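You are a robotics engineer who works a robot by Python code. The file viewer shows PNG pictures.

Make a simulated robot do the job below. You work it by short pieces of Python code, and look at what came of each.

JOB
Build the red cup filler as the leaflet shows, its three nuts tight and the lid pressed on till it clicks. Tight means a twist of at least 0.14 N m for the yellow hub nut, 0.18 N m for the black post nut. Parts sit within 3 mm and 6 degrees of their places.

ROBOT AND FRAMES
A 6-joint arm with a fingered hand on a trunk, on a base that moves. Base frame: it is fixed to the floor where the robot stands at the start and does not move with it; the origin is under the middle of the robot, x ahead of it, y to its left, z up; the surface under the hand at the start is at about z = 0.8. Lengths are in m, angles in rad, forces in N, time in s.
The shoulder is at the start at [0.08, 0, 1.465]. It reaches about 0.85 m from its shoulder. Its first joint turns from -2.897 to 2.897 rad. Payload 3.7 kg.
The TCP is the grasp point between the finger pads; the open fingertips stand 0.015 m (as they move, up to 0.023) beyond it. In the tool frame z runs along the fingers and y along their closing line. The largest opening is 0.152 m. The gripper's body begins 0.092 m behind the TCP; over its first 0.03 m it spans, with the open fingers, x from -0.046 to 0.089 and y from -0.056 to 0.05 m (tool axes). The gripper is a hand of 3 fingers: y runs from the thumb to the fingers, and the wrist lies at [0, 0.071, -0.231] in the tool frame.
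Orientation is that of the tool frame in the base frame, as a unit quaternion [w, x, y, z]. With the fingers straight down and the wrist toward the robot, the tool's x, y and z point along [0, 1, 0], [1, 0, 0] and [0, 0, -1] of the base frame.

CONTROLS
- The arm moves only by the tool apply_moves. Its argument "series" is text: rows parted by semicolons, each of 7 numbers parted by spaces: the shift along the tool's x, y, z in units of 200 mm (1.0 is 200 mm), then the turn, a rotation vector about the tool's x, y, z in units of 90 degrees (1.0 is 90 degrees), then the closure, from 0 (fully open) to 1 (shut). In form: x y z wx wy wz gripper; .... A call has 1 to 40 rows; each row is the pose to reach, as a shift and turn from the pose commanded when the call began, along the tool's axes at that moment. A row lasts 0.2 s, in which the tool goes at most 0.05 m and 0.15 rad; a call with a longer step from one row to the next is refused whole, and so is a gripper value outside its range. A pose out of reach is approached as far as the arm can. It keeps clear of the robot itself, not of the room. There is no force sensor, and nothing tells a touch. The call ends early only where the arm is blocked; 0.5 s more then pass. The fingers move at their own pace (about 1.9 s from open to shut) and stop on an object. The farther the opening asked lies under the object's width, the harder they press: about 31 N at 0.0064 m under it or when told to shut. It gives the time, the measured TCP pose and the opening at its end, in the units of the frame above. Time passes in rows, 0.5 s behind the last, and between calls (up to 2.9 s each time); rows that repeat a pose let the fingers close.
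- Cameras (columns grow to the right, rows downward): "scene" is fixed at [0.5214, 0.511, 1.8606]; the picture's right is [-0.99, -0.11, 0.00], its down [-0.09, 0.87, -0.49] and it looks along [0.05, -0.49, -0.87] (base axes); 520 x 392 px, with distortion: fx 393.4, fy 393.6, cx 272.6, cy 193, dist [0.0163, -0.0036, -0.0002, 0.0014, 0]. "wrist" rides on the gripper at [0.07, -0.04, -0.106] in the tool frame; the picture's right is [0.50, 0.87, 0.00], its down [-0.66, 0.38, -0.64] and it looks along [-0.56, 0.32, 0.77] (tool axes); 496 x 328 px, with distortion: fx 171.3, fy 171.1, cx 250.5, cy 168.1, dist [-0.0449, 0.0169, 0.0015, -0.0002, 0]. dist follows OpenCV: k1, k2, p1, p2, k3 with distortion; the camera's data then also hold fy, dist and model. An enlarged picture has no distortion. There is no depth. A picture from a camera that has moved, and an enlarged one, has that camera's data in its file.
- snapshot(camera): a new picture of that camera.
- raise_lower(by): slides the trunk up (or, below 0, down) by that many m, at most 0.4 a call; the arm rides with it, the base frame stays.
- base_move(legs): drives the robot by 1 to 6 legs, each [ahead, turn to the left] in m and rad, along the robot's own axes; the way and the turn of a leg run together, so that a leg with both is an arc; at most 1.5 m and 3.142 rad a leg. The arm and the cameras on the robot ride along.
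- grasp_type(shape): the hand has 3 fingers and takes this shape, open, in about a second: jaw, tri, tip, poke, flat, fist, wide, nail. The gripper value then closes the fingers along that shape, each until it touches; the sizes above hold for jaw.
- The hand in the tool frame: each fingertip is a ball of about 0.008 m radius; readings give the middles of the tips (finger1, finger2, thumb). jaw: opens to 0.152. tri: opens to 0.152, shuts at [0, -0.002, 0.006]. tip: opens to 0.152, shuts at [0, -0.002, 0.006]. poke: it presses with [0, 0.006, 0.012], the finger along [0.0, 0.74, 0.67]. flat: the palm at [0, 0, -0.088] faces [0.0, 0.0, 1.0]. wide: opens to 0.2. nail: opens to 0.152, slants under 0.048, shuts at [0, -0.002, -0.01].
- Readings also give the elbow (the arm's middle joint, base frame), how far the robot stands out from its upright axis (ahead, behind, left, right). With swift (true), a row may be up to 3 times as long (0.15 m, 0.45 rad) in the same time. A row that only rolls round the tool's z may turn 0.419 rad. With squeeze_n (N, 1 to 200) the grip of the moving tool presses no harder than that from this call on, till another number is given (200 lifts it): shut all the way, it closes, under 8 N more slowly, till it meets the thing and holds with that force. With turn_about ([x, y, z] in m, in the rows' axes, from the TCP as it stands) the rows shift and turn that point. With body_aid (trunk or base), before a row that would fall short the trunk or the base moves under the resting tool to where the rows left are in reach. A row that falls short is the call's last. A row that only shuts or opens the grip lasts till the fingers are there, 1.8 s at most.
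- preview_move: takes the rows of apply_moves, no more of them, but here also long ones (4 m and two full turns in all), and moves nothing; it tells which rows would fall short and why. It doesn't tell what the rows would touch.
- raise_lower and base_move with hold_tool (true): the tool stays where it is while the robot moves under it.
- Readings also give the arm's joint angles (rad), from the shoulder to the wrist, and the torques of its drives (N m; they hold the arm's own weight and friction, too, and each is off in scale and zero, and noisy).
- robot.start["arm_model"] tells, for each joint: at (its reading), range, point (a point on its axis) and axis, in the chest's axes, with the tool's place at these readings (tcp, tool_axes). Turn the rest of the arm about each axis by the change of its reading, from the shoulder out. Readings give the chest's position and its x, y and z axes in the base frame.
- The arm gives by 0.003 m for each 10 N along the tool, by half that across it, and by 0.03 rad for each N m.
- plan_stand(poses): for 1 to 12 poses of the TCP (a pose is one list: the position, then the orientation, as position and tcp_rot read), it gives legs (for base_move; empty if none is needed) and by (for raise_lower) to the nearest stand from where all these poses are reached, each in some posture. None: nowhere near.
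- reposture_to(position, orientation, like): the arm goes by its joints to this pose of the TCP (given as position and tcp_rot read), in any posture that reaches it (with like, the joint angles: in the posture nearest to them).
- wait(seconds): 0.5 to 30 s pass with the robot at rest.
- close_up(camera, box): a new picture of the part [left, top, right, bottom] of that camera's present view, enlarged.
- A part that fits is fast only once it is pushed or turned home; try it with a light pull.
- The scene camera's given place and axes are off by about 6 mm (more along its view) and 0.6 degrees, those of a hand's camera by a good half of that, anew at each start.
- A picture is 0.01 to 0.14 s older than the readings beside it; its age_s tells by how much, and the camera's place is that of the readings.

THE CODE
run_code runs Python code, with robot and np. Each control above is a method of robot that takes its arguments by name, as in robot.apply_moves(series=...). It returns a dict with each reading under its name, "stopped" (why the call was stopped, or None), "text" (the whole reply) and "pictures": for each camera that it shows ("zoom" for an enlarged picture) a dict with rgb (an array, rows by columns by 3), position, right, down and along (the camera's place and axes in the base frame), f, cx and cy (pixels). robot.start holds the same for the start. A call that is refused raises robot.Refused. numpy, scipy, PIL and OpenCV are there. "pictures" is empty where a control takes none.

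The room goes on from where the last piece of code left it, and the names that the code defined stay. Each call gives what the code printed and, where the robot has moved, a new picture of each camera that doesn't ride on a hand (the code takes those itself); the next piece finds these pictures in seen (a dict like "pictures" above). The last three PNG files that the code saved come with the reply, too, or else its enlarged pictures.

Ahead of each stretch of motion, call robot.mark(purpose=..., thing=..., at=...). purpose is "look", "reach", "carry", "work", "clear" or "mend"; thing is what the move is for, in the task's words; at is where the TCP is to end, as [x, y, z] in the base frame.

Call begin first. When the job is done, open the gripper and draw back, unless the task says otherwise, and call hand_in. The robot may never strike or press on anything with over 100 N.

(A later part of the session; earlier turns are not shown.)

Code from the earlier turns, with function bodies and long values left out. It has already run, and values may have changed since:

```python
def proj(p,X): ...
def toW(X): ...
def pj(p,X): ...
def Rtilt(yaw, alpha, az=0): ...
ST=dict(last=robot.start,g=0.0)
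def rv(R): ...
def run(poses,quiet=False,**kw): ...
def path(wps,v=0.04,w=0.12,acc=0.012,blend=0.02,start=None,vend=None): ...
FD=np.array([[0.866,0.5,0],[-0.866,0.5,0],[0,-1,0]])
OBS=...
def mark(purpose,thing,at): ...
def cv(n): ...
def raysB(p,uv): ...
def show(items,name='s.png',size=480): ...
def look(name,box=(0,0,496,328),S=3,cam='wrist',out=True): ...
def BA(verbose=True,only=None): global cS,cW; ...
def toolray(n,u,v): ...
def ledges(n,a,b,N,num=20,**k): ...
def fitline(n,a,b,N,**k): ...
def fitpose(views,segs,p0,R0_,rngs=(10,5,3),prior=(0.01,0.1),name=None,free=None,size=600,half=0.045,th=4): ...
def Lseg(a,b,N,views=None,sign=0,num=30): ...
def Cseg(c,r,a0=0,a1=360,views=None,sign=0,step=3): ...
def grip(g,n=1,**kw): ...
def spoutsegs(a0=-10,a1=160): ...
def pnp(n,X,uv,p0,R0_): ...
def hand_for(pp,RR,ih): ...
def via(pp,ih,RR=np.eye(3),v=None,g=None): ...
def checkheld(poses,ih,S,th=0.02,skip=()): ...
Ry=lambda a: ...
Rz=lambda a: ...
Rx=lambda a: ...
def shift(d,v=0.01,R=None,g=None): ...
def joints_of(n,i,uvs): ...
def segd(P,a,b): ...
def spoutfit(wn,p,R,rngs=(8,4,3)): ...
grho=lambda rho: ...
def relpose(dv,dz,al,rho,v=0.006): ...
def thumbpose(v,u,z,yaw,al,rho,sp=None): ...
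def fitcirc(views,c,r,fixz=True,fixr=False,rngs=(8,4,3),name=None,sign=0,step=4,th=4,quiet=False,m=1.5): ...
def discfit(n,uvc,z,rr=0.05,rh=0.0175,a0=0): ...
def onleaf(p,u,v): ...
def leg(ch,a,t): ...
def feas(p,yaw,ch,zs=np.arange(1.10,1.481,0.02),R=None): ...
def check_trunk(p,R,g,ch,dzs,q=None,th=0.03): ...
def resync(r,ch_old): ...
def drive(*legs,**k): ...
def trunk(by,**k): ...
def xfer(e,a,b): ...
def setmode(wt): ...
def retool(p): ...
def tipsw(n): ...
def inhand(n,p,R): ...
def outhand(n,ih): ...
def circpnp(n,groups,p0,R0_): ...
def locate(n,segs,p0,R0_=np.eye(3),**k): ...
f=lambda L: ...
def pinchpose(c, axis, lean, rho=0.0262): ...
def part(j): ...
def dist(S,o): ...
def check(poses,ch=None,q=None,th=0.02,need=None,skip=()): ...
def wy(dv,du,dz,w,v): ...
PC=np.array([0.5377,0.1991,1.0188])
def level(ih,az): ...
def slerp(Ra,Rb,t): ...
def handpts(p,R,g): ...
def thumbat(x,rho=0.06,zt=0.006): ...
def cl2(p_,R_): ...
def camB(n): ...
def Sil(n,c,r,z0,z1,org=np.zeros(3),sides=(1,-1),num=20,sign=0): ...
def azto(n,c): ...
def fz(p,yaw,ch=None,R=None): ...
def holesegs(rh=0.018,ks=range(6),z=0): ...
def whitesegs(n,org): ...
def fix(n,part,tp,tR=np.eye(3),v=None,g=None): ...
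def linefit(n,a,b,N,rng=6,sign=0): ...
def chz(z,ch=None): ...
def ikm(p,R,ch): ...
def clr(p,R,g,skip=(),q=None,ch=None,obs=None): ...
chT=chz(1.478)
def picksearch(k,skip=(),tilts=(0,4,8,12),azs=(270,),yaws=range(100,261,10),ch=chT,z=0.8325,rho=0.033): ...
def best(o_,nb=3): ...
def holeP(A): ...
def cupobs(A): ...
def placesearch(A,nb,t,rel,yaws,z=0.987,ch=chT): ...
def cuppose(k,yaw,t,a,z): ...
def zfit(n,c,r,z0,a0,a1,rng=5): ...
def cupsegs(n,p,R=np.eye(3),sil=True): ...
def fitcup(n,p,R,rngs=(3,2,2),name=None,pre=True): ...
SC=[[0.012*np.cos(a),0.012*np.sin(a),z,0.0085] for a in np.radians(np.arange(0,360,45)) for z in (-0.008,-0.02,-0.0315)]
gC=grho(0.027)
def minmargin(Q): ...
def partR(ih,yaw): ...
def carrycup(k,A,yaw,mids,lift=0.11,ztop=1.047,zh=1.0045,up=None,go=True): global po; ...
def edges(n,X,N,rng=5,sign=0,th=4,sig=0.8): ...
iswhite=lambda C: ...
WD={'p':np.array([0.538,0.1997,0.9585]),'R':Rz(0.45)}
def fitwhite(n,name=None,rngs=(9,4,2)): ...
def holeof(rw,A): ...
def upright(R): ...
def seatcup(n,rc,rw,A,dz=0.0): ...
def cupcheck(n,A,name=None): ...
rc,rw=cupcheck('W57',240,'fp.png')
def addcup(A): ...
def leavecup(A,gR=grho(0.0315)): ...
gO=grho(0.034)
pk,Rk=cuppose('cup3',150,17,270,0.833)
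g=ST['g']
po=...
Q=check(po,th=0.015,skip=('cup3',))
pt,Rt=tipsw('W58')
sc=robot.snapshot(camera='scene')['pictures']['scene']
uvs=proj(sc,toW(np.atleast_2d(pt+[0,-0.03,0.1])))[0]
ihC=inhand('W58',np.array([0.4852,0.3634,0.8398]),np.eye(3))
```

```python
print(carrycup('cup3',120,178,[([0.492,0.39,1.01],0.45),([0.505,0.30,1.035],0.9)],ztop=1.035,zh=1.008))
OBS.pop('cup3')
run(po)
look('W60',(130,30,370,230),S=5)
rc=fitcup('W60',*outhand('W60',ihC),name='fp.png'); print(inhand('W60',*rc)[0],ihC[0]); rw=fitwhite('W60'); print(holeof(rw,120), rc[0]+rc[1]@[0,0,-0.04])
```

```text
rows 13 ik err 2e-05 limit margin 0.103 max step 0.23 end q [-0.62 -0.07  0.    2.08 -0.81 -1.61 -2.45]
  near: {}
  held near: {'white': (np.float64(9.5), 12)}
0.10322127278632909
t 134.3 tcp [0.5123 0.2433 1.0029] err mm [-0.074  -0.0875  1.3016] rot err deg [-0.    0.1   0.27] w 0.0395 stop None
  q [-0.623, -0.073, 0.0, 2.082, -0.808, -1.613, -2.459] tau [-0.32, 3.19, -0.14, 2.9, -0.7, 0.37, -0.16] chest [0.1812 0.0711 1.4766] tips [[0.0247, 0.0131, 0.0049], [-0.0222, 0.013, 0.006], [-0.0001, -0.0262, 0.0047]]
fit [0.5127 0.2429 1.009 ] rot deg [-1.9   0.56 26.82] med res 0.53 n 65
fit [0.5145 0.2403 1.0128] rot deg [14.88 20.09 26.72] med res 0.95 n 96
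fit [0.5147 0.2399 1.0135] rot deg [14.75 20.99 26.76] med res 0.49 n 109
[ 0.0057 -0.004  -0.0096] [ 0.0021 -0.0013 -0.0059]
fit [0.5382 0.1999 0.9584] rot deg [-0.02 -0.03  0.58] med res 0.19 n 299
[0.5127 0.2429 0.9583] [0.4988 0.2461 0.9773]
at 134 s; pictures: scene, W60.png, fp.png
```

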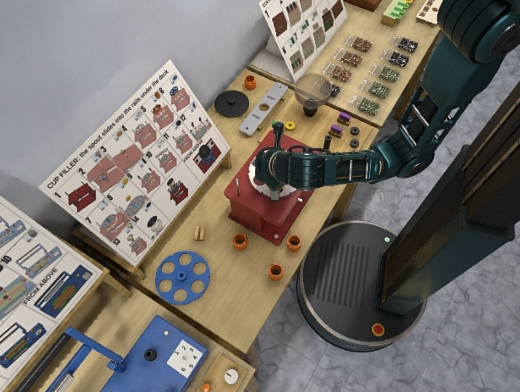

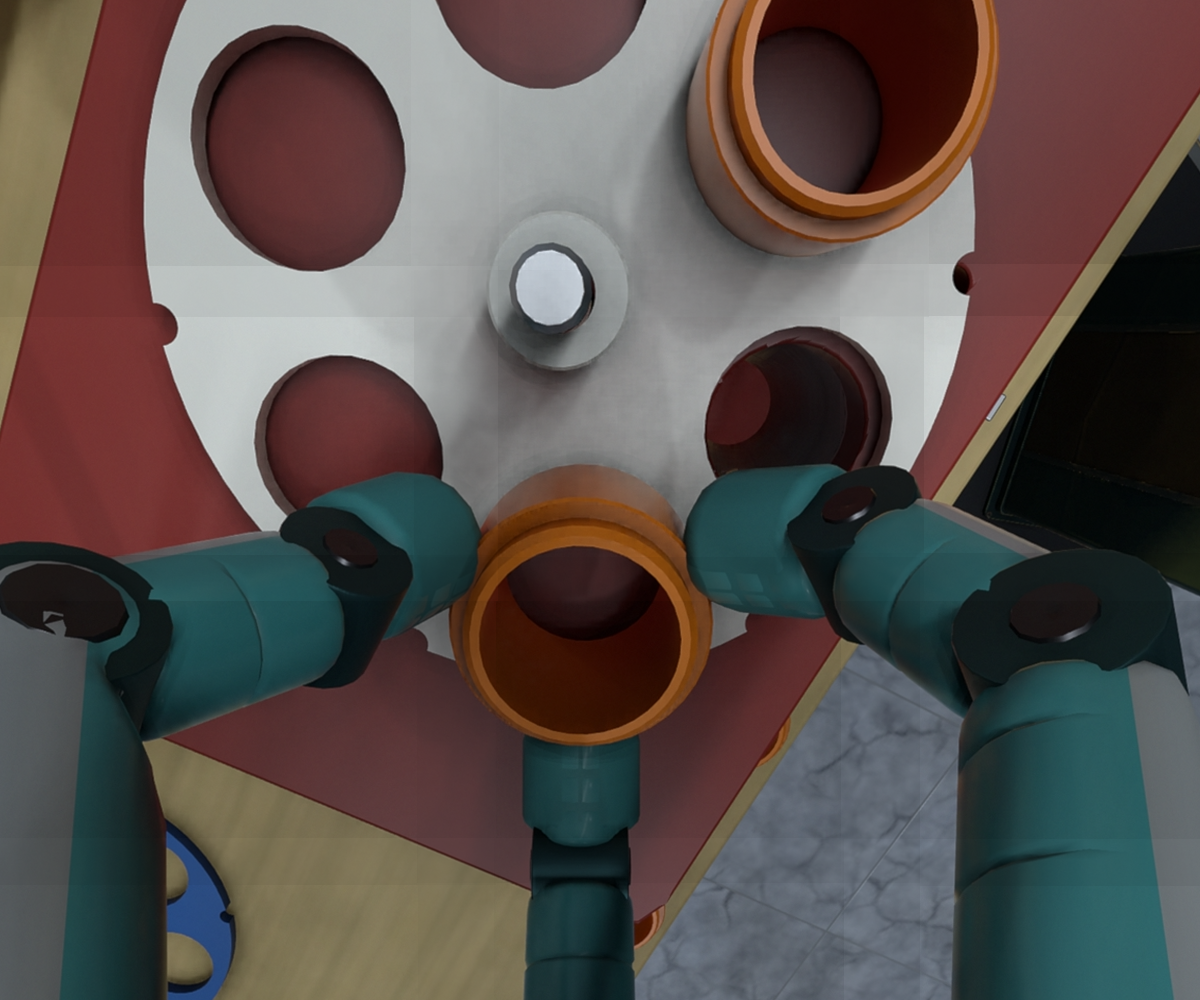

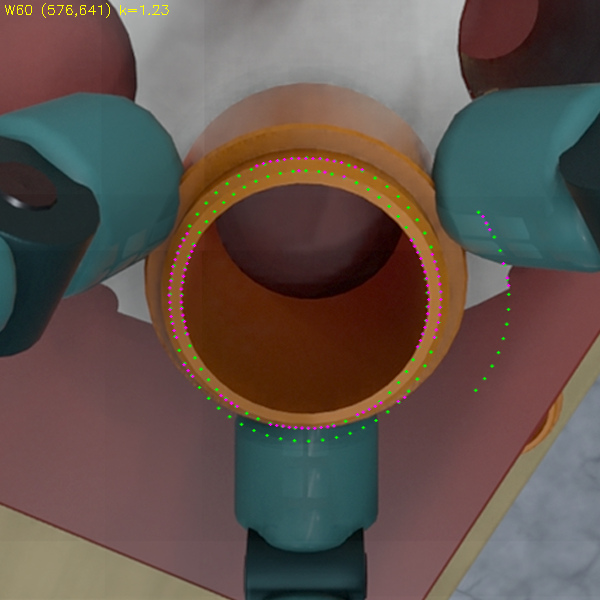

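```python
def fitcup(n,p,R,name=None,r0=12):
    def sg_(p,R):
        d=R.T@(camB(n)-p);az=np.degrees(np.arctan2(d[1],d[0]))
        return [Cseg([0,0,0],0.015,sign=1),Cseg([0,0,-0.0402],0.015,az+180-32,az+180+32,step=2),Cseg([0,0,-0.0347],0.0204,az-40,az+40,step=3),Cseg([0,0,0],0.0165,sign=-1)]
    import io,contextlib
    with contextlib.redirect_stdout(io.StringIO()):
        p,R=fitpose([n],sg_(p,R)[:1],p,R,rngs=(r0,5,3),prior=(0.002,0.01))
        p,R=fitpose([n],sg_(p,R)[:2],p,R,rngs=(8,4),prior=(0.002,0.03))
    return fitpose([n],sg_(p,R),p,R,rngs=(3,2,2),prior=(0.002,0.03),name=name,half=0.035,size=600)
rc=fitcup('W60',*outhand('W60',ihC),name='fp.png'); print(inhand('W60',*rc)[0],ihC[0]); print(holeof(rw,120), rc[0]+rc[1]@[0,0,-0.04], rc[1][:,2])
```

```text
fit [0.5133 0.2416 1.0087] rot deg [-1.93  0.08 26.71] med res 0.15 n 282
[ 0.0029 -0.0019 -0.0057] [ 0.0021 -0.0013 -0.0059]
[0.5127 0.2429 0.9583] [0.5136 0.2403 0.9687] [-0.0065  0.0328  0.9994]
at 134 s; pictures: fp.png
```

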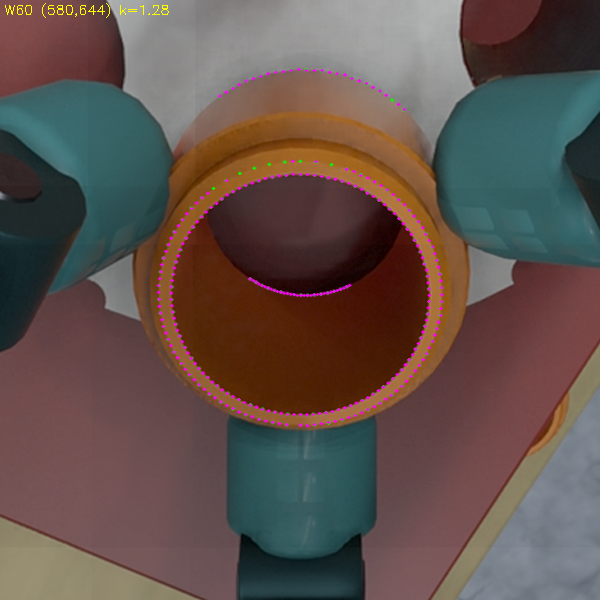

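```python
ihC=inhand('W60',*rc)
seatcup('W60',rc,rw,120)
rc,rw=cupcheck('W61',120,'fp.png')
```

```text
t 135.7 tcp [0.5115 0.2452 0.9887] err mm [-0.2173  0.1757  2.4084] rot err deg [-0.07  0.31  0.14] w 0.0395 stop None
  q [-0.609, -0.094, 0.0, 2.053, -0.778, -1.56, -2.412] tau [-0.3, 3.13, -0.02, 3.91, -0.71, 0.44, -0.1] chest [0.1813 0.0708 1.4766] tips [[0.0247, 0.0131, 0.0049], [-0.0222, 0.013, 0.006], [-0.0001, -0.0262, 0.0047]]
fit [0.5124 0.2428 0.9943] rot deg [-0.09  0.07 26.56] med res 0.17 n 287
fit [0.5375 0.1997 0.9594] rot deg [-0.06 -0.03 -0.11] med res 0.17 n 260
cup top - hole mm [-0.2237 -0.3136 34.9955] foot [-0.2527 -0.3871 -5.0045]
at 136 s; pictures: scene, fp.png
```

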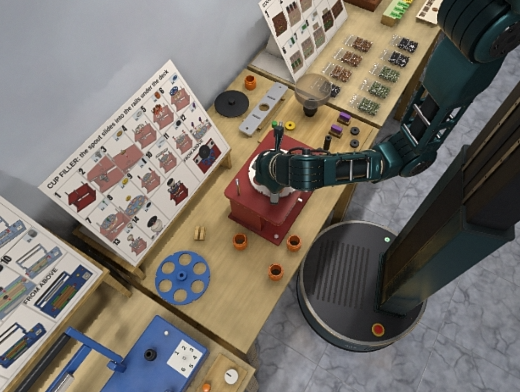

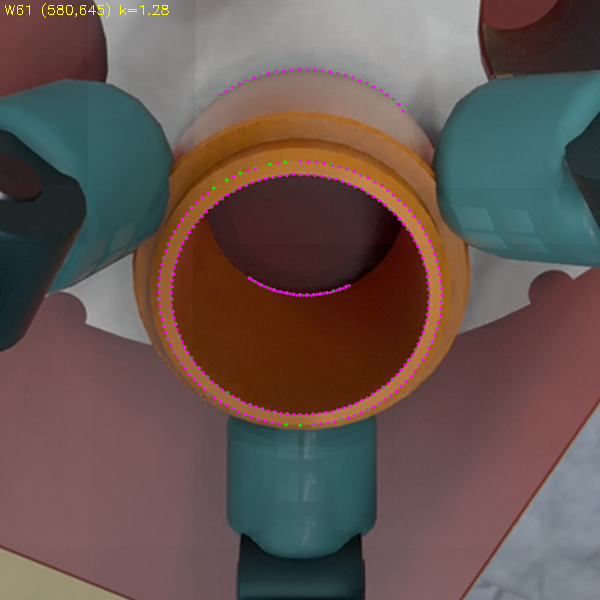

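```python
leavecup(120,grho(0.033))
pk,Rk=cuppose('cup5',196,15,270,0.832)
g=ST['g']
po=path([(ST['p']+[0,0.001,0.035],None,g,0.022),(np.array([0.52,0.34,1.02]),slerp(ST['R'],Rk,0.4),gO,0.045),(pk-Rk[:,2]*0.13+[0,0.008,0],Rk,gO,0.045),(pk-Rk[:,2]*0.03,Rk,gO,0.03),(pk,Rk,gO,0.008)],v=0.045,blend=0.015)
Q=check(po,th=0.015,skip=('cup5','c120','s120'),need=0.004); print(minmargin(Q))
mark('reach','orange cup',pk)
run(po)
look('W62',(130,30,370,230),S=5)
rc=fitcup('W62',np.r_[OBS['cup5'][1],0.84],np.eye(3))
pt,Rt=tipsw('W62'); print(pt, pt+np.array(ST['last']['fingertips'])@Rt.T, (pt+np.array(ST['last']['fingertips'])@Rt.T).mean(0))
```

```text
t 137.1 tcp [0.5113 0.2451 0.9889] err mm [-0.3988  0.0917  2.6084] rot err deg [-0.07  0.31  0.14] w 0.0496 stop None
  q [-0.609, -0.094, 0.0, 2.054, -0.778, -1.56, -2.412] tau [0.32, 3.46, 0.04, 2.69, -0.65, 0.42, -0.14] chest [0.1812 0.0708 1.4766] tips [[0.028, 0.0164, 0.0062], [-0.0288, 0.0164, 0.0057], [-0.0007, -0.0335, 0.0059]]
rows 16 ik err 2e-05 limit margin 0.323 max step 0.21 end q [-0.65  0.35  0.    0.93 -0.67 -1.   -2.26]
  near: {'table': (9.3, 15, 'fing'), 'deck': (9.2, 15, 'cam'), 'legL': (8.7, 15, 'fing'), 'white': (15.0, 0, 'fing')}
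0.3225005156247709
t 140.7 tcp [0.5486 0.3763 0.8329] err mm [-0.4229  1.0596  1.0874] rot err deg [0.03 0.17 0.15] w 0.0523 stop None
  q [-0.648, 0.349, 0.0, 0.937, -0.665, -1.0, -2.267] tau [-0.71, 7.73, 0.22, 2.96, -0.5, 0.1, -0.1] chest [0.1814 0.0709 1.4766] tips [[0.0301, 0.016, 0.0059], [-0.0286, 0.0167, 0.006], [0.0002, -0.0346, 0.006]]
fit [0.5473 0.3751 0.8386] rot deg [-0.06  0.07 -0.08] med res 0.14 n 204
[0.5491 0.375  0.8325] [[0.5421 0.3412 0.8355]
 [0.525  0.3954 0.8209]
 [0.5823 0.3826 0.8242]] [0.5498 0.3731 0.8269]
at 141 s; pictures: scene, W62.png
```

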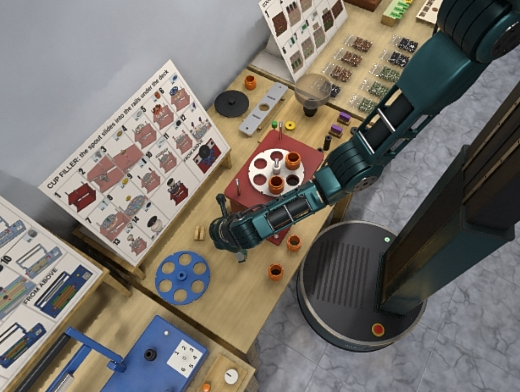

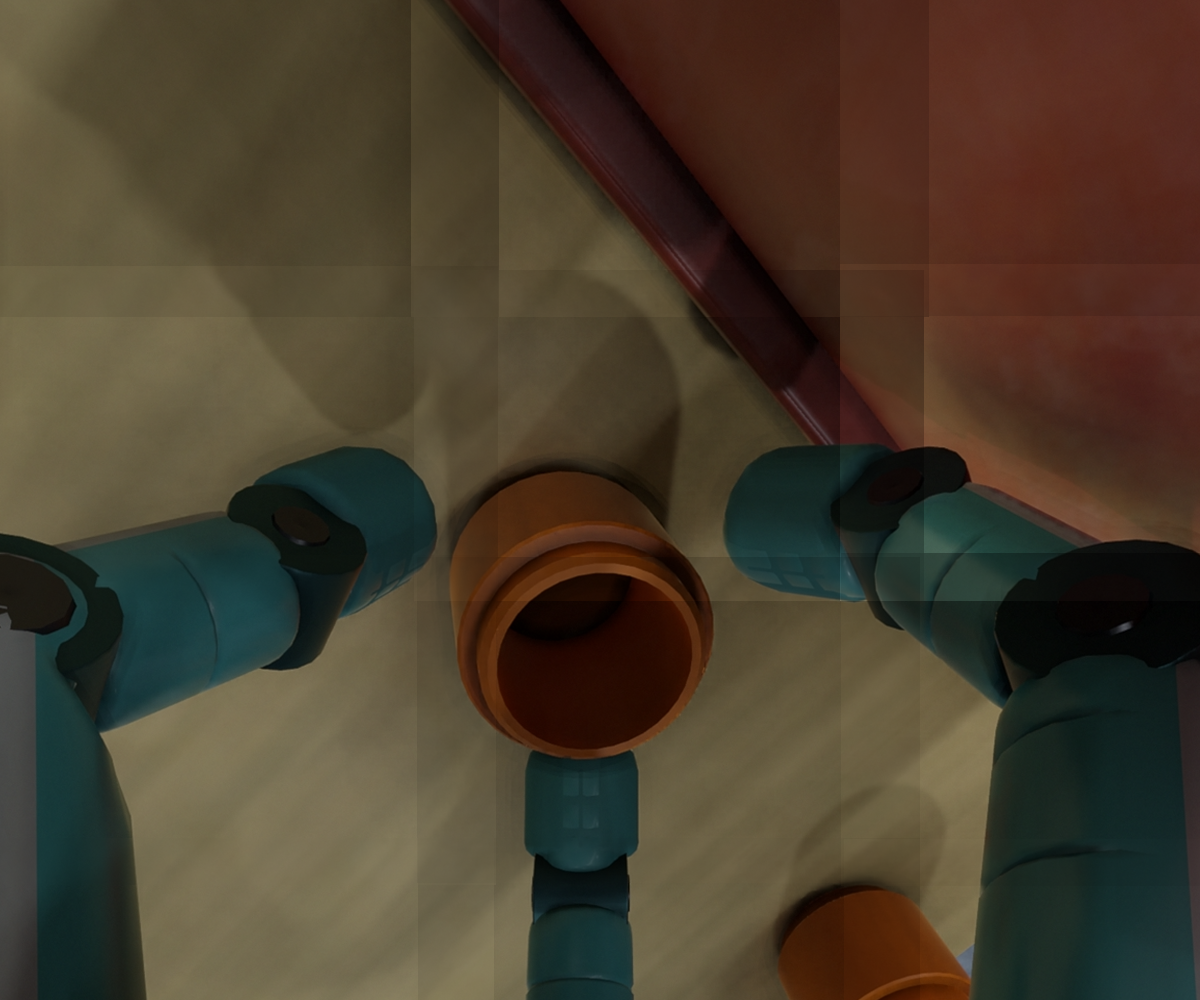

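```python
d_=np.array([-0.002,0.0015,-0.0032])
p1=ST['p']+d_
run([(p1,Rk,gO),(p1,Rk,1.0)],squeeze_n=8)
look('W63',(170,90,330,200),S=5,out=False)
rc=fitcup('W63',*rc,name='fp.png'); ihC=inhand('W63',*rc); print(ihC[0])
print(carrycup('cup5',0,170,[([0.55,0.385,1.02],0.3),([0.55,0.29,1.06],0.7)],ztop=1.05,zh=1.006))
```

```text
t 142.2 tcp [0.5465 0.376  0.8295] err mm [-0.4899 -0.7362  0.8874] rot err deg [0.03 0.17 0.15] w 0.0375 stop None
  q [-0.654, 0.354, 0.0, 0.915, -0.674, -0.99, -2.248] tau [0.59, 8.26, 0.2, 3.17, -0.45, 0.11, -0.18] chest [0.1813 0.0709 1.4766] tips [[0.0238, 0.0133, 0.0049], [-0.022, 0.0124, 0.006], [0.0009, -0.0267, 0.0057]]
fit [0.5474 0.3742 0.8395] rot deg [-1.66  0.78 -0.14] med res 0.15 n 218
[ 0.0036  0.0007 -0.0096]
rows 15 ik err 2e-05 limit margin 0.168 max step 0.16 end q [-0.22  0.12  0.    1.9  -0.55 -1.6  -2.66]
  near: {'deck': (9.2, 2, 'fing'), 'legL': (11.8, 0, 'fing')}
  held near: {'white': (np.float64(7.5), 14)}
0.1683192475979578
at 142 s; pictures: scene, fp.png
```

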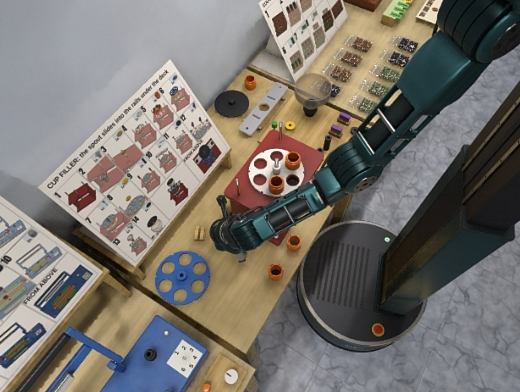

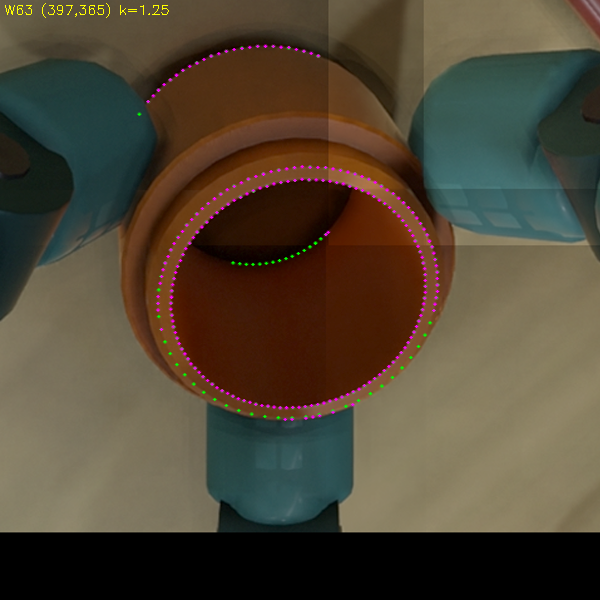

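```python
mark('carry','orange cup',po[-1][0]-[0,0,0.012])
OBS.pop('cup5')
run(po)
def hoverfit(n,A):
    global rc,rw,ihC
    look(n,(130,30,370,230),S=5)
    rc=fitcup(n,*outhand(n,ihC),name='fp.png'); print(inhand(n,*rc)[0],ihC[0]); rw=fitwhite(n); print('hole',holeof(rw,A),'foot', rc[0]+rc[1]@[0,0,-0.04],'tilt',np.degrees(np.arccos(rc[1][2,2])).round(2))
    ihC=inhand(n,*rc)
hoverfit('W64',0)
```

```text
t 145.6 tcp [0.5888 0.1999 0.9974] err mm [ 0.7124 -1.0232  1.5627] rot err deg [-0.19  0.19 -0.17] w 0.0373 stop None
  q [-0.22, 0.129, 0.0, 1.888, -0.552, -1.604, -2.662] tau [-0.3, 6.3, -0.19, 3.76, -0.47, 0.3, -0.08] chest [0.1813 0.0707 1.4766] tips [[0.0238, 0.0133, 0.0049], [-0.0222, 0.0115, 0.0047], [0.0009, -0.0267, 0.0057]]
fit [0.589  0.1984 1.0069] rot deg [ -1.05   0.28 -26.15] med res 0.16 n 282
[ 0.0034  0.0006 -0.0096] [ 0.0036  0.0007 -0.0096]
fit [0.5378 0.1992 0.9588] rot deg [-0.13  0.05 -0.09] med res 0.15 n 223
hole [0.5878 0.1991 0.9587] foot [0.5886 0.1977 0.9669] tilt 1.08
at 146 s; pictures: scene, W64.png, fp.png
```

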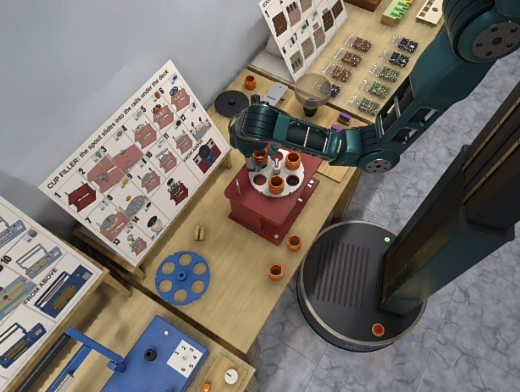

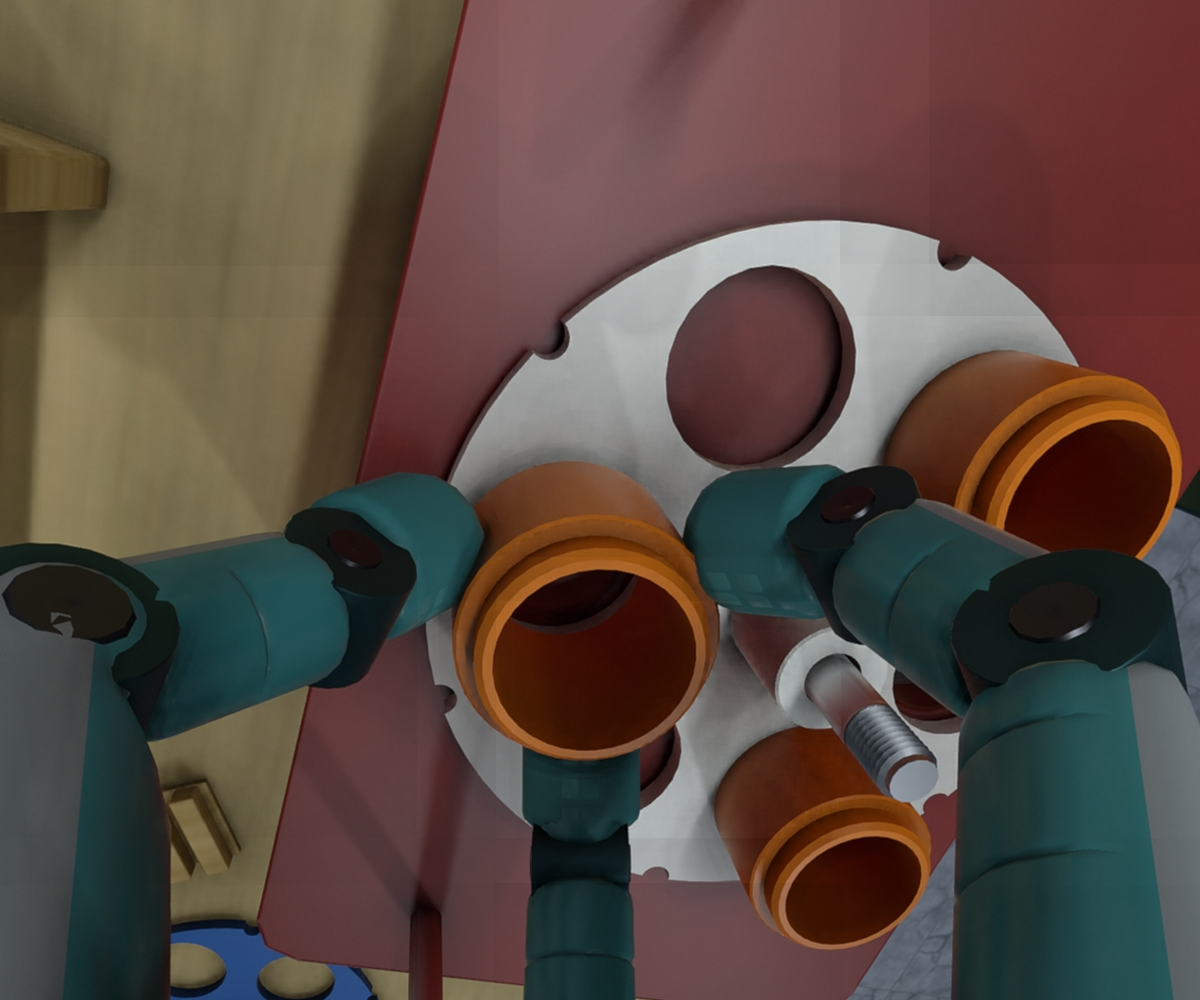

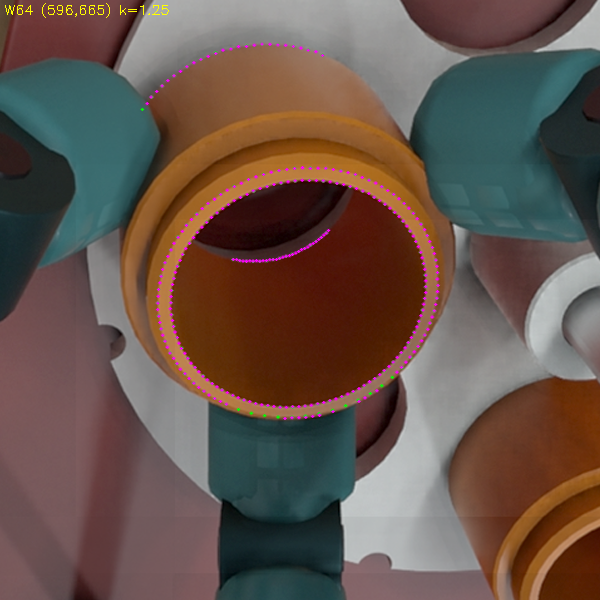

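```python
seatcup('W64',rc,rw,0)
rc,rw=cupcheck('W65',0,'fp.png')
def bestplace(A,nb,yaws,tilts=(0,6,10,14),rels=range(0,360,30)):
    ob={k:OBS[k] for k in ('postC','postL','postR','white','whub')}
    for a in nb: ob.update(cupobs(a))
    out=[]
    for t in tilts:
        for rel in (rels if t else (0,)):
            for yaw in yaws:
                R=Rtilt(yaw,t,yaw+rel);hi=((FD*0.027)@R.T)[:,2].max()
                zc=0.9885-0.0035-hi;p=np.r_[holeP(A),zc]-R[:,2]*0.0055
                b=min(clr(p+[0,0,h_],R,grho(rho),obs=ob) for h_ in (0,0.01,0.02,0.03) for rho in (0.027,0.030))
                out.append((t,rel,yaw,round(float(b[0])*1000,1),b[1],round(float(zc),4),p,R))
    for t in tilts:
        o_=sorted([x for x in out if x[0]==t],key=lambda x:-x[3])[:3]
        print(A,[x[:6]+(round(float(ikm(x[6]+[0,0,0.05],x[7],chT)[1]),2),) for x in o_])
for A in (60,180,300): bestplace(A,[(A-60)%360,(A+60)%360],range(154,167,2))
```

```text
t 146.9 tcp [0.5876 0.2018 0.9849] err mm [0.5535 0.0319 2.1579] rot err deg [-0.22 -0.   -0.09] w 0.0368 stop None
  q [-0.216, 0.106, 0.0, 1.873, -0.539, -1.553, -2.63] tau [0.36, 5.56, -0.14, 2.87, -0.54, 0.38, -0.08] chest [0.1814 0.0707 1.4766] tips [[0.0239, 0.0141, 0.0062], [-0.0222, 0.0115, 0.0047], [0.0009, -0.0267, 0.0057]]
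fit [0.5875 0.2002 0.9944] rot deg [  0.64  -0.54 -26.03] med res 0.14 n 268
fit [0.5376 0.2002 0.959 ] rot deg [-0.03 -0.05  0.05] med res 0.19 n 210
cup top - hole mm [-0.0722 -0.0858 35.3203] foot [ 0.3954  0.263  -4.6755]
60 [(0, 0, 158, 1.0, 'c120', 0.985, 0.25), (0, 0, 160, 0.5, 'postC', 0.985, 0.26), (0, 0, 156, -0.3, 'c120', 0.985, 0.23)]
60 [(6, 90, 160, 1.4, 'whub', 0.9826, 0.22), (6, 60, 158, 1.3, 'c120', 0.9822, 0.18), (6, 120, 160, 1.3, 'whub', 0.9836, 0.25)]
60 [(10, 90, 160, 1.9, 'c120', 0.9809, 0.19), (10, 60, 158, 1.3, 'c0', 0.9803, 0.14), (10, 90, 162, 1.3, 'whub', 0.9809, 0.21)]
60 [(14, 90, 162, 2.2, 'whub', 0.9793, 0.19), (14, 60, 160, 1.8, 'postC', 0.9785, 0.12), (14, 90, 160, 1.7, 'c120', 0.9793, 0.17)]
180 [(0, 0, 158, 1.0, 'c120', 0.985, 0.17), (0, 0, 156, -0.3, 'c120', 0.985, 0.18), (0, 0, 160, -0.3, 'postC', 0.985, 0.17)]
180 [(6, 210, 160, 1.7, 'whub', 0.9826, 0.14), (6, 240, 160, 1.7, 'whub', 0.9836, 0.12), (6, 210, 158, 1.3, 'c120', 0.9826, 0.15)]
180 [(10, 210, 160, 2.0, 'whub', 0.9809, 0.13), (10, 240, 160, 1.7, 'c240', 0.9827, 0.1), (10, 180, 160, 1.4, 'postC', 0.9803, 0.18)]
180 [(14, 210, 160, 2.3, 'c240', 0.9793, 0.13), (14, 180, 160, 2.2, 'c120', 0.9785, 0.2), (14, 210, 162, 1.6, 'whub', 0.9793, 0.12)]
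300 [(0, 0, 158, 0.9, 'whub', 0.985, 0.31), (0, 0, 160, -0.1, 'whub', 0.985, 0.3), (0, 0, 156, -0.3, 'c240', 0.985, 0.31)]
300 [(6, 300, 158, 1.1, 'c240', 0.9822, 0.3), (6, 330, 158, 0.9, 'c0', 0.9826, 0.3), (6, 330, 160, 0.8, 'whub', 0.9826, 0.31)]
300 [(10, 330, 160, 1.6, 'whub', 0.9809, 0.28), (10, 0, 160, 1.3, 'whub', 0.9827, 0.21), (10, 300, 158, 1.3, 'c240', 0.9803, 0.3)]
300 [(14, 330, 160, 1.7, 'c0', 0.9793, 0.25), (14, 330, 162, 1.5, 'whub', 0.9793, 0.26), (14, 300, 160, 1.3, 'postC', 0.9785, 0.31)]
at 147 s; pictures: scene, fp.png
```

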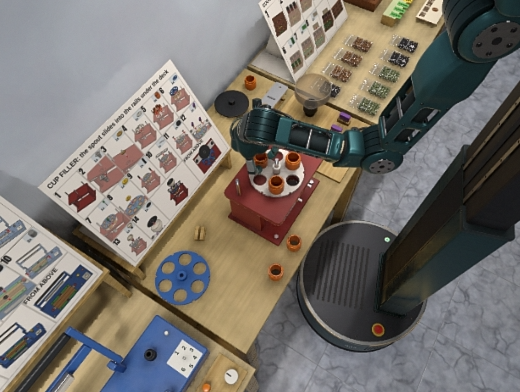

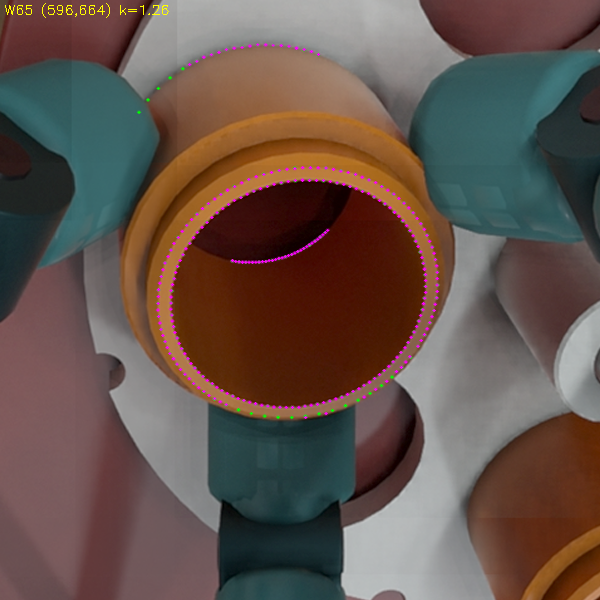

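```python
leavecup(0,grho(0.033))
pk,Rk=cuppose('cup2',165,8,255,0.8318)
g=ST['g']
po=path([(ST['p']+[0,0.001,0.058],None,g,0.025),(np.array([0.53,0.28,1.055]),slerp(ST['R'],Rk,0.4),gO,0.045),(np.array([0.46,0.385,1.0]),slerp(ST['R'],Rk,0.8),gO,0.045),(pk-Rk[:,2]*0.06,Rk,gO,0.04),(pk-Rk[:,2]*0.02,Rk,gO,0.025),(pk,Rk,gO,0.01)],v=0.045,blend=0.015)
Q=check(po,th=0.015,skip=('cup2','c0','s0'),need=0.004); print(minmargin(Q))
mark('reach','orange cup',pk)
run(po)
def prefit(n,k):
    global rc,pt,Rt
    look(n,(130,30,370,230),S=5,out=False)
    rc=fitcup(n,np.r_[OBS[k][1],0.84],np.eye(3),name='fp.png')
    pt,Rt=tipsw(n); T=pt+(FD*0.027+[0,0,0.0055])@Rt.T
    print('tip centre - cup top mm',(T.mean(0)-rc[0])*1000,'tips below top',(rc[0][2]-T[:,2])*1000)
    return rc[0]-T.mean(0),(rc[0][2]-T[:,2]).min()
prefit('W66','cup2')
```

```text
t 148.0 tcp [0.5876 0.2018 0.9851] err mm [0.5535 0.0319 2.3579] rot err deg [-0.22 -0.   -0.09] w 0.0496 stop None
  q [-0.216, 0.106, 0.0, 1.873, -0.539, -1.553, -2.63] tau [0.03, 5.99, 0.3, 2.81, -0.51, 0.43, -0.13] chest [0.1812 0.0708 1.4766] tips [[0.0289, 0.0163, 0.0066], [-0.0289, 0.0163, 0.0071], [0.0003, -0.0325, 0.0057]]
rows 16 ik err 2e-05 limit margin 0.1 max step 0.15 end q [-0.98  0.25  0.    1.08 -0.7  -1.49 -1.52]
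  near: {'table': (11.3, 15, 'fing'), 'deck': (2.7, 15, 'cam'), 'white': (13.2, 0, 'fing')}
Traceback (most recent call last):
  File "code165", line 5, in <module>
    Q=check(po,th=0.015,skip=('cup2','c0','s0'),need=0.004); print(minmargin(Q))
  File "code82", line 28, in check
    assert min(v[0] for v in res.values())>need,'too near'
           ^^^^^^^^^^^^^^^^^^^^^^^^^^^^^^^^^^^^
AssertionError: too near
at 148 s; pictures: scene
```

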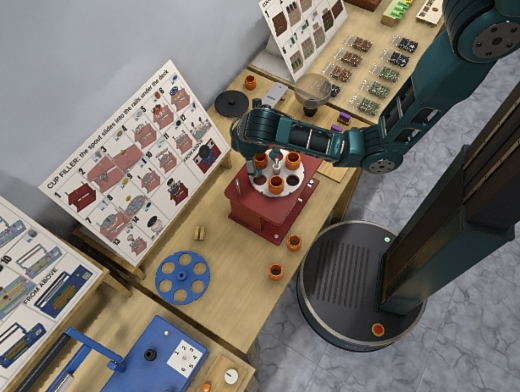

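```python
pk,Rk=cuppose('cup2',148,8,238,0.8318)
po=path([(ST['p']+[0,0.001,0.058],None,g,0.025),(np.array([0.535,0.28,1.055]),slerp(ST['R'],Rk,0.15),gO,0.045),(np.array([0.475,0.40,0.985]),slerp(ST['R'],Rk,0.55),gO,0.045),(pk-Rk[:,2]*0.06,Rk,gO,0.04),(pk-Rk[:,2]*0.02,Rk,gO,0.025),(pk,Rk,gO,0.01)],v=0.045,blend=0.015)
Q=check(po,th=0.015,skip=('cup2','c0','s0'),need=0.004); print(minmargin(Q))
mark('reach','orange cup',pk)
run(po)
def prefit(n,k):
    global rc,pt,Rt
    look(n,(130,30,370,230),S=5,out=False)
    rc=fitcup(n,np.r_[OBS[k][1],0.84],np.eye(3),name='fp.png')
    pt,Rt=tipsw(n); T=pt+(FD*0.027+[0,0,0.0055])@Rt.T
    print('tip centre - cup top mm',(T.mean(0)-rc[0])*1000,'tips below top',(rc[0][2]-T[:,2])*1000)
    return rc[0]-T.mean(0),(rc[0][2]-T[:,2]).min()
dd=prefit('W66','cup2')
```

```text
rows 16 ik err 2e-05 limit margin 0.087 max step 0.17 end q [-0.95  0.33  0.    0.97 -0.64 -1.61 -1.3 ]
  near: {'table': (11.3, 15, 'fing'), 'white': (13.2, 0, 'fing')}
0.0872329928166291
t 151.6 tcp [0.4189 0.3978 0.8337] err mm [ 0.0958 -0.2061  1.9535] rot err deg [-0.1  -0.05  0.3 ] w 0.0509 stop None
  q [-0.948, 0.328, 0.0, 0.974, -0.642, -1.62, -1.309] tau [0.74, 7.91, 0.16, 2.68, -0.53, -0.45, -0.19] chest [0.1813 0.0711 1.4766] tips [[0.03, 0.0172, 0.0059], [-0.0289, 0.0163, 0.0071], [0.0003, -0.0337, 0.006]]
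fit [0.4188 0.3981 0.8392] rot deg [ 0.2  -0.07  0.07] med res 0.16 n 249
tip centre - cup top mm [ -0.5315  -1.4324 -11.0637] tips below top [ 7.7614 14.3512 11.0786]
at 152 s; pictures: scene, fp.png
```

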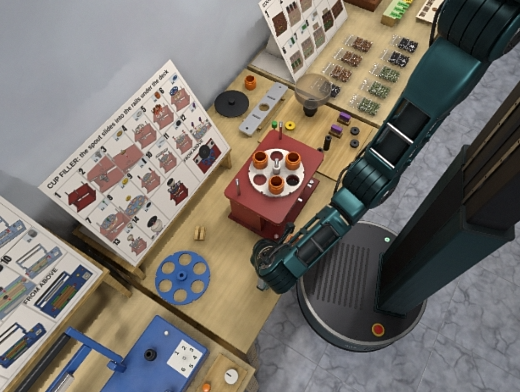

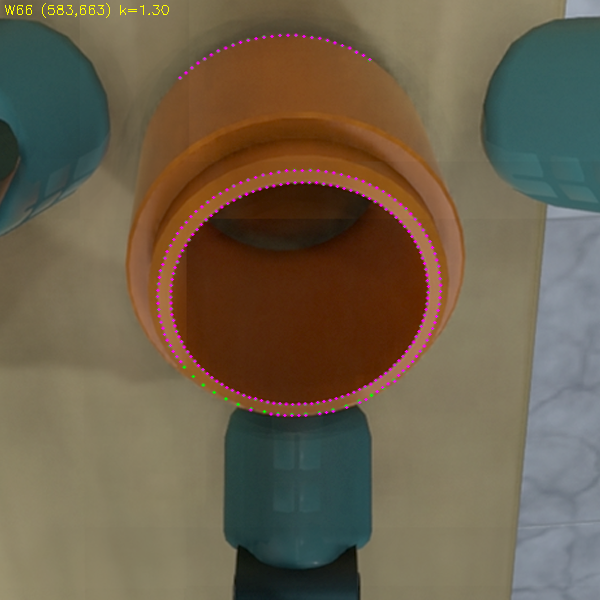

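```python
def closecup(n,dd,depth=0.009):
    global rc,ihC
    p1=ST['p']+np.r_[dd[0][:2]*0.8,min(0,dd[1]-depth)]
    run([(p1,ST['R'],ST['g']),(p1,ST['R'],1.0)],squeeze_n=8)
    look(n,(170,90,330,200),S=5,out=False)
    rc=fitcup(n,*rc,name='fp.png'); ihC=inhand(n,*rc); print(ihC[0])
closecup('W67',dd)
def holeP(A): return np.array([PC[0]+0.05*np.cos(np.radians(A)),PC[1]+0.0005+0.05*np.sin(np.radians(A))])
print(carrycup('cup2',60,159.5,[([0.49,0.385,1.0],0.7),([0.535,0.295,1.056],1.0)],ztop=1.056,zh=1.008,lift=0.08,up=(0.25,0.1,1)))
```

```text
t 152.9 tcp [0.4191 0.3989 0.8325] err mm [-0.163  -0.2832  1.9922] rot err deg [-0.1  -0.05  0.3 ] w 0.0379 stop None
  q [-0.948, 0.332, 0.0, 0.963, -0.642, -1.614, -1.304] tau [0.17, 7.66, 0.16, 2.11, -0.54, -0.23, -0.14] chest [0.1812 0.071  1.4766] tips [[0.0239, 0.0137, 0.0062], [-0.0223, 0.0134, 0.0053], [0.0002, -0.0256, 0.0059]]
fit [0.418  0.3979 0.8392] rot deg [-0.79  0.18  0.1 ] med res 0.17 n 250
[ 0.0015  0.0007 -0.0068]
rows 14 ik err 2e-05 limit margin 0.068 max step 0.19 end q [-0.36  0.11  0.    1.94 -0.65 -1.7  -2.36]
  near: {'postC': (2.6, 13, 'fing'), 'whub': (8.9, 13, 'fing'), 'c120': (7.1, 13, 'fing'), 's120': (7.0, 13, 'fing'), 'c0': (4.5, 13, 'fing'), 's0': (5.4, 13, 'fing')}
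  held near: {'white': (np.float64(9.5), 13), 'c120': (np.float64(9.8), 13), 's120': (np.float64(12.3), 13), 'c0': (np.float64(10.3), 12), 's0': (np.float64(12.8), 12)}
0.06847145341915639
at 153 s; pictures: scene, fp.png
```

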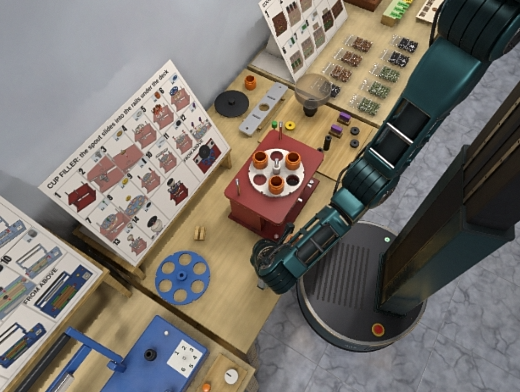

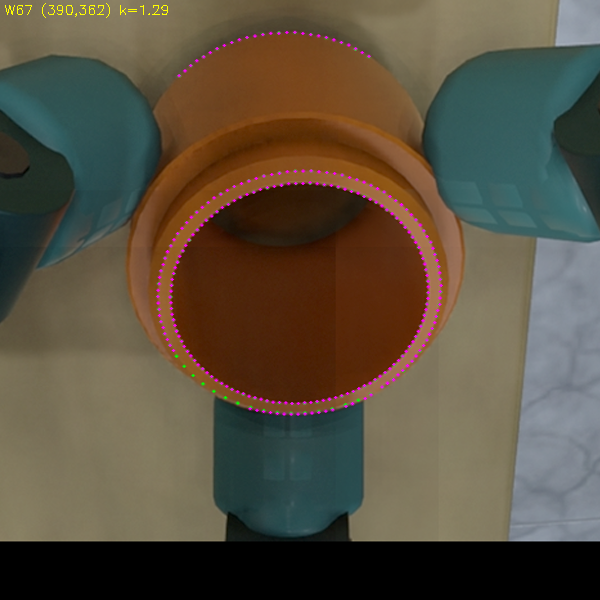

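```python
def carrycup(k,A,yaw,mids,lift=0.11,ztop=1.047,zh=1.0045,up=None,vd=0.02,off=(0,0,0)):
    global po
    RR=partR(ihC,yaw);hv=via(np.r_[holeP(A),zh]+off,ihC,RR)
    up=-ST['R'][:,2] if up is None else np.array(up)
    wps=[(ST['p']+[0,0,0.012],None,1.0,0.012),(ST['p']+[0,0,0.012]+up*lift,None,1.0,0.04)]
    for m,f_ in mids: wps.append((np.array(m),slerp(ST['R'],hv[1],f_),1.0,0.045))
    wps+=[(hv[0]+[0,0,ztop-zh],hv[1],1.0,0.035),(hv[0],hv[1],1.0,vd)]
    po=path(wps,v=0.045,acc=0.011,blend=0.014)
    Q=check([(a,b,gC) for a,b,_ in po],th=0.012,skip=(k,'table'));checkheld(po,ihC,SC,th=0.012,skip=(k,'table'))
    return minmargin(Q)
print(carrycup('cup2',60,159.5,[([0.495,0.385,1.0],0.8),([0.54,0.295,1.056],1.0)],ztop=1.056,zh=1.008,lift=0.08,up=(0.3,0.1,1),vd=0.012,off=(-0.0003,0.0008,0)))
mark('carry','orange cup',po[-1][0]-[0,0,0.014])
OBS.pop('cup2')
run(po)
hoverfit('W68',60)
```

```text
rows 16 ik err 2e-05 limit margin 0.076 max step 0.2 end q [-0.36  0.11  0.    1.93 -0.65 -1.7  -2.36]
  near: {'postC': (3.5, 15, 'fing'), 'whub': (9.5, 15, 'fing'), 'c120': (6.6, 15, 'fing'), 's120': (6.3, 15, 'fing'), 'c0': (5.2, 15, 'fing'), 's0': (6.2, 15, 'fing')}
  held near: {'white': (np.float64(9.5), 15), 'c120': (np.float64(9.5), 15), 's120': (np.float64(12.0), 15), 'c0': (np.float64(11.2), 14)}
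0.0763092889777317
t 156.5 tcp [0.5636 0.2439 1.0027] err mm [ 0.3211 -0.1542  1.6353] rot err deg [-0.13  0.06  0.08] w 0.0377 stop None
  q [-0.363, 0.113, 0.0, 1.936, -0.651, -1.707, -2.365] tau [0.08, 6.57, 0.1, 3.01, -0.53, 0.31, -0.11] chest [0.1812 0.0709 1.4766] tips [[0.0241, 0.0144, 0.0052], [-0.0223, 0.0134, 0.0053], [0.0002, -0.0256, 0.0059]]
fit [0.5631 0.2433 1.0096] rot deg [-0.27  0.55 11.22] med res 0.16 n 284
[ 0.0013  0.0007 -0.007 ] [ 0.0015  0.0007 -0.0068]
fit [0.5384 0.1996 0.9591] rot deg [-0.07 -0.   -0.04] med res 0.18 n 226
hole [0.5634 0.2429 0.9591] foot [0.5627 0.2431 0.9696] tilt 0.61
at 157 s; pictures: scene, W68.png, fp.png
```

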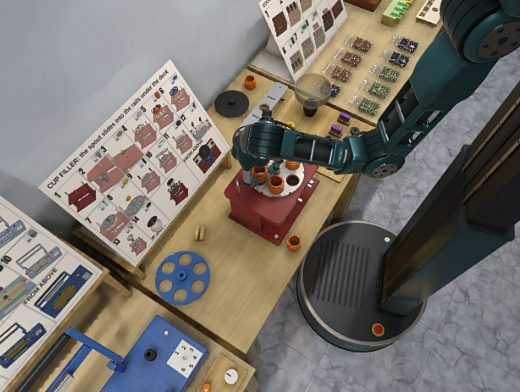

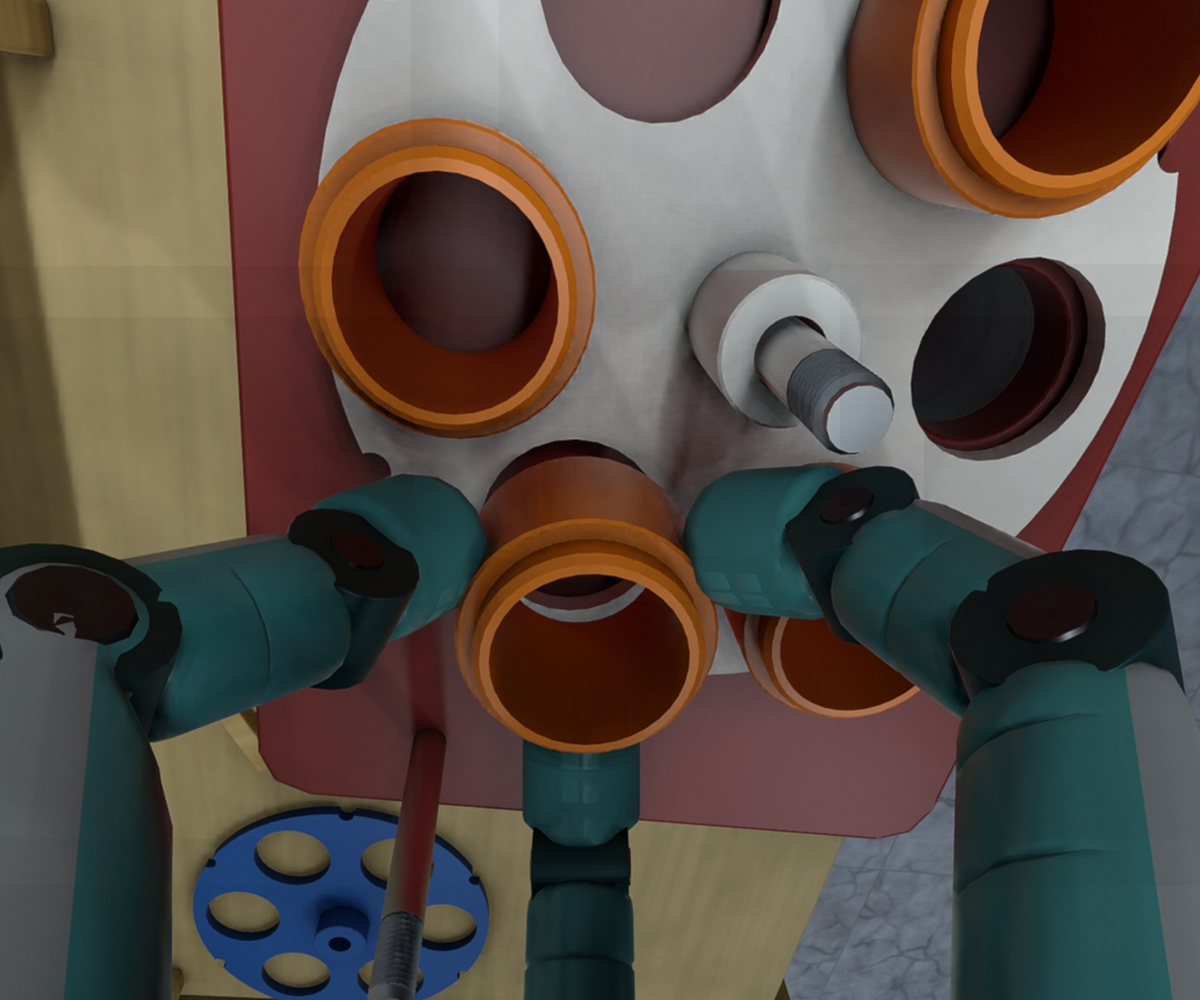

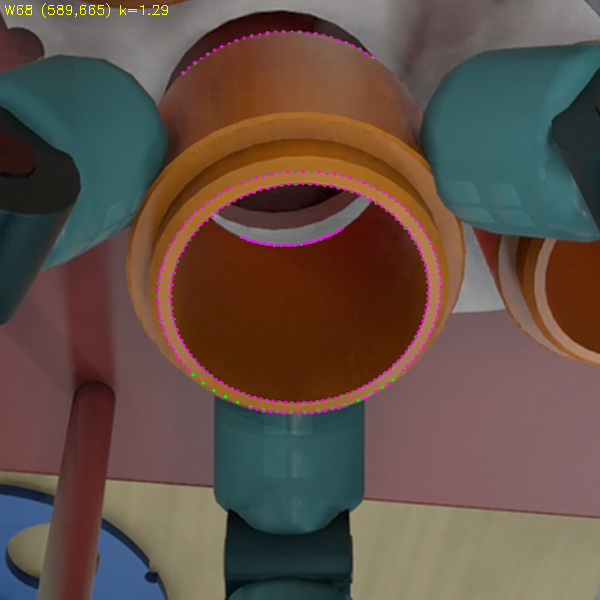

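```python
seatcup('W68',rc,rw,60)
rc,rw=cupcheck('W69',60)
show([('W69',(600,500),600)],'s.png',size=1000)
```

```text
t 157.8 tcp [0.5641 0.2434 0.9866] err mm [ 0.5107 -0.246   1.0098] rot err deg [-0.12  0.11 -0.01] w 0.0377 stop None
  q [-0.363, 0.093, 0.0, 1.901, -0.648, -1.655, -2.325] tau [-0.54, 5.21, 0.31, 3.46, -0.6, 0.46, -0.06] chest [0.1814 0.0707 1.4766] tips [[0.0241, 0.0144, 0.0052], [-0.0223, 0.0134, 0.0053], [0.0002, -0.0256, 0.0059]]
fit [0.5634 0.2424 0.9933] rot deg [-0.1   0.03 11.16] med res 0.16 n 287
fit [0.5387 0.1989 0.9581] rot deg [-0.07 -0.05  0.03] med res 0.2 n 158
cup top - hole mm [-0.2222  0.1684 35.1574] foot [-0.2343  0.0972 -4.8425]
at 158 s; pictures: scene, s.png
```

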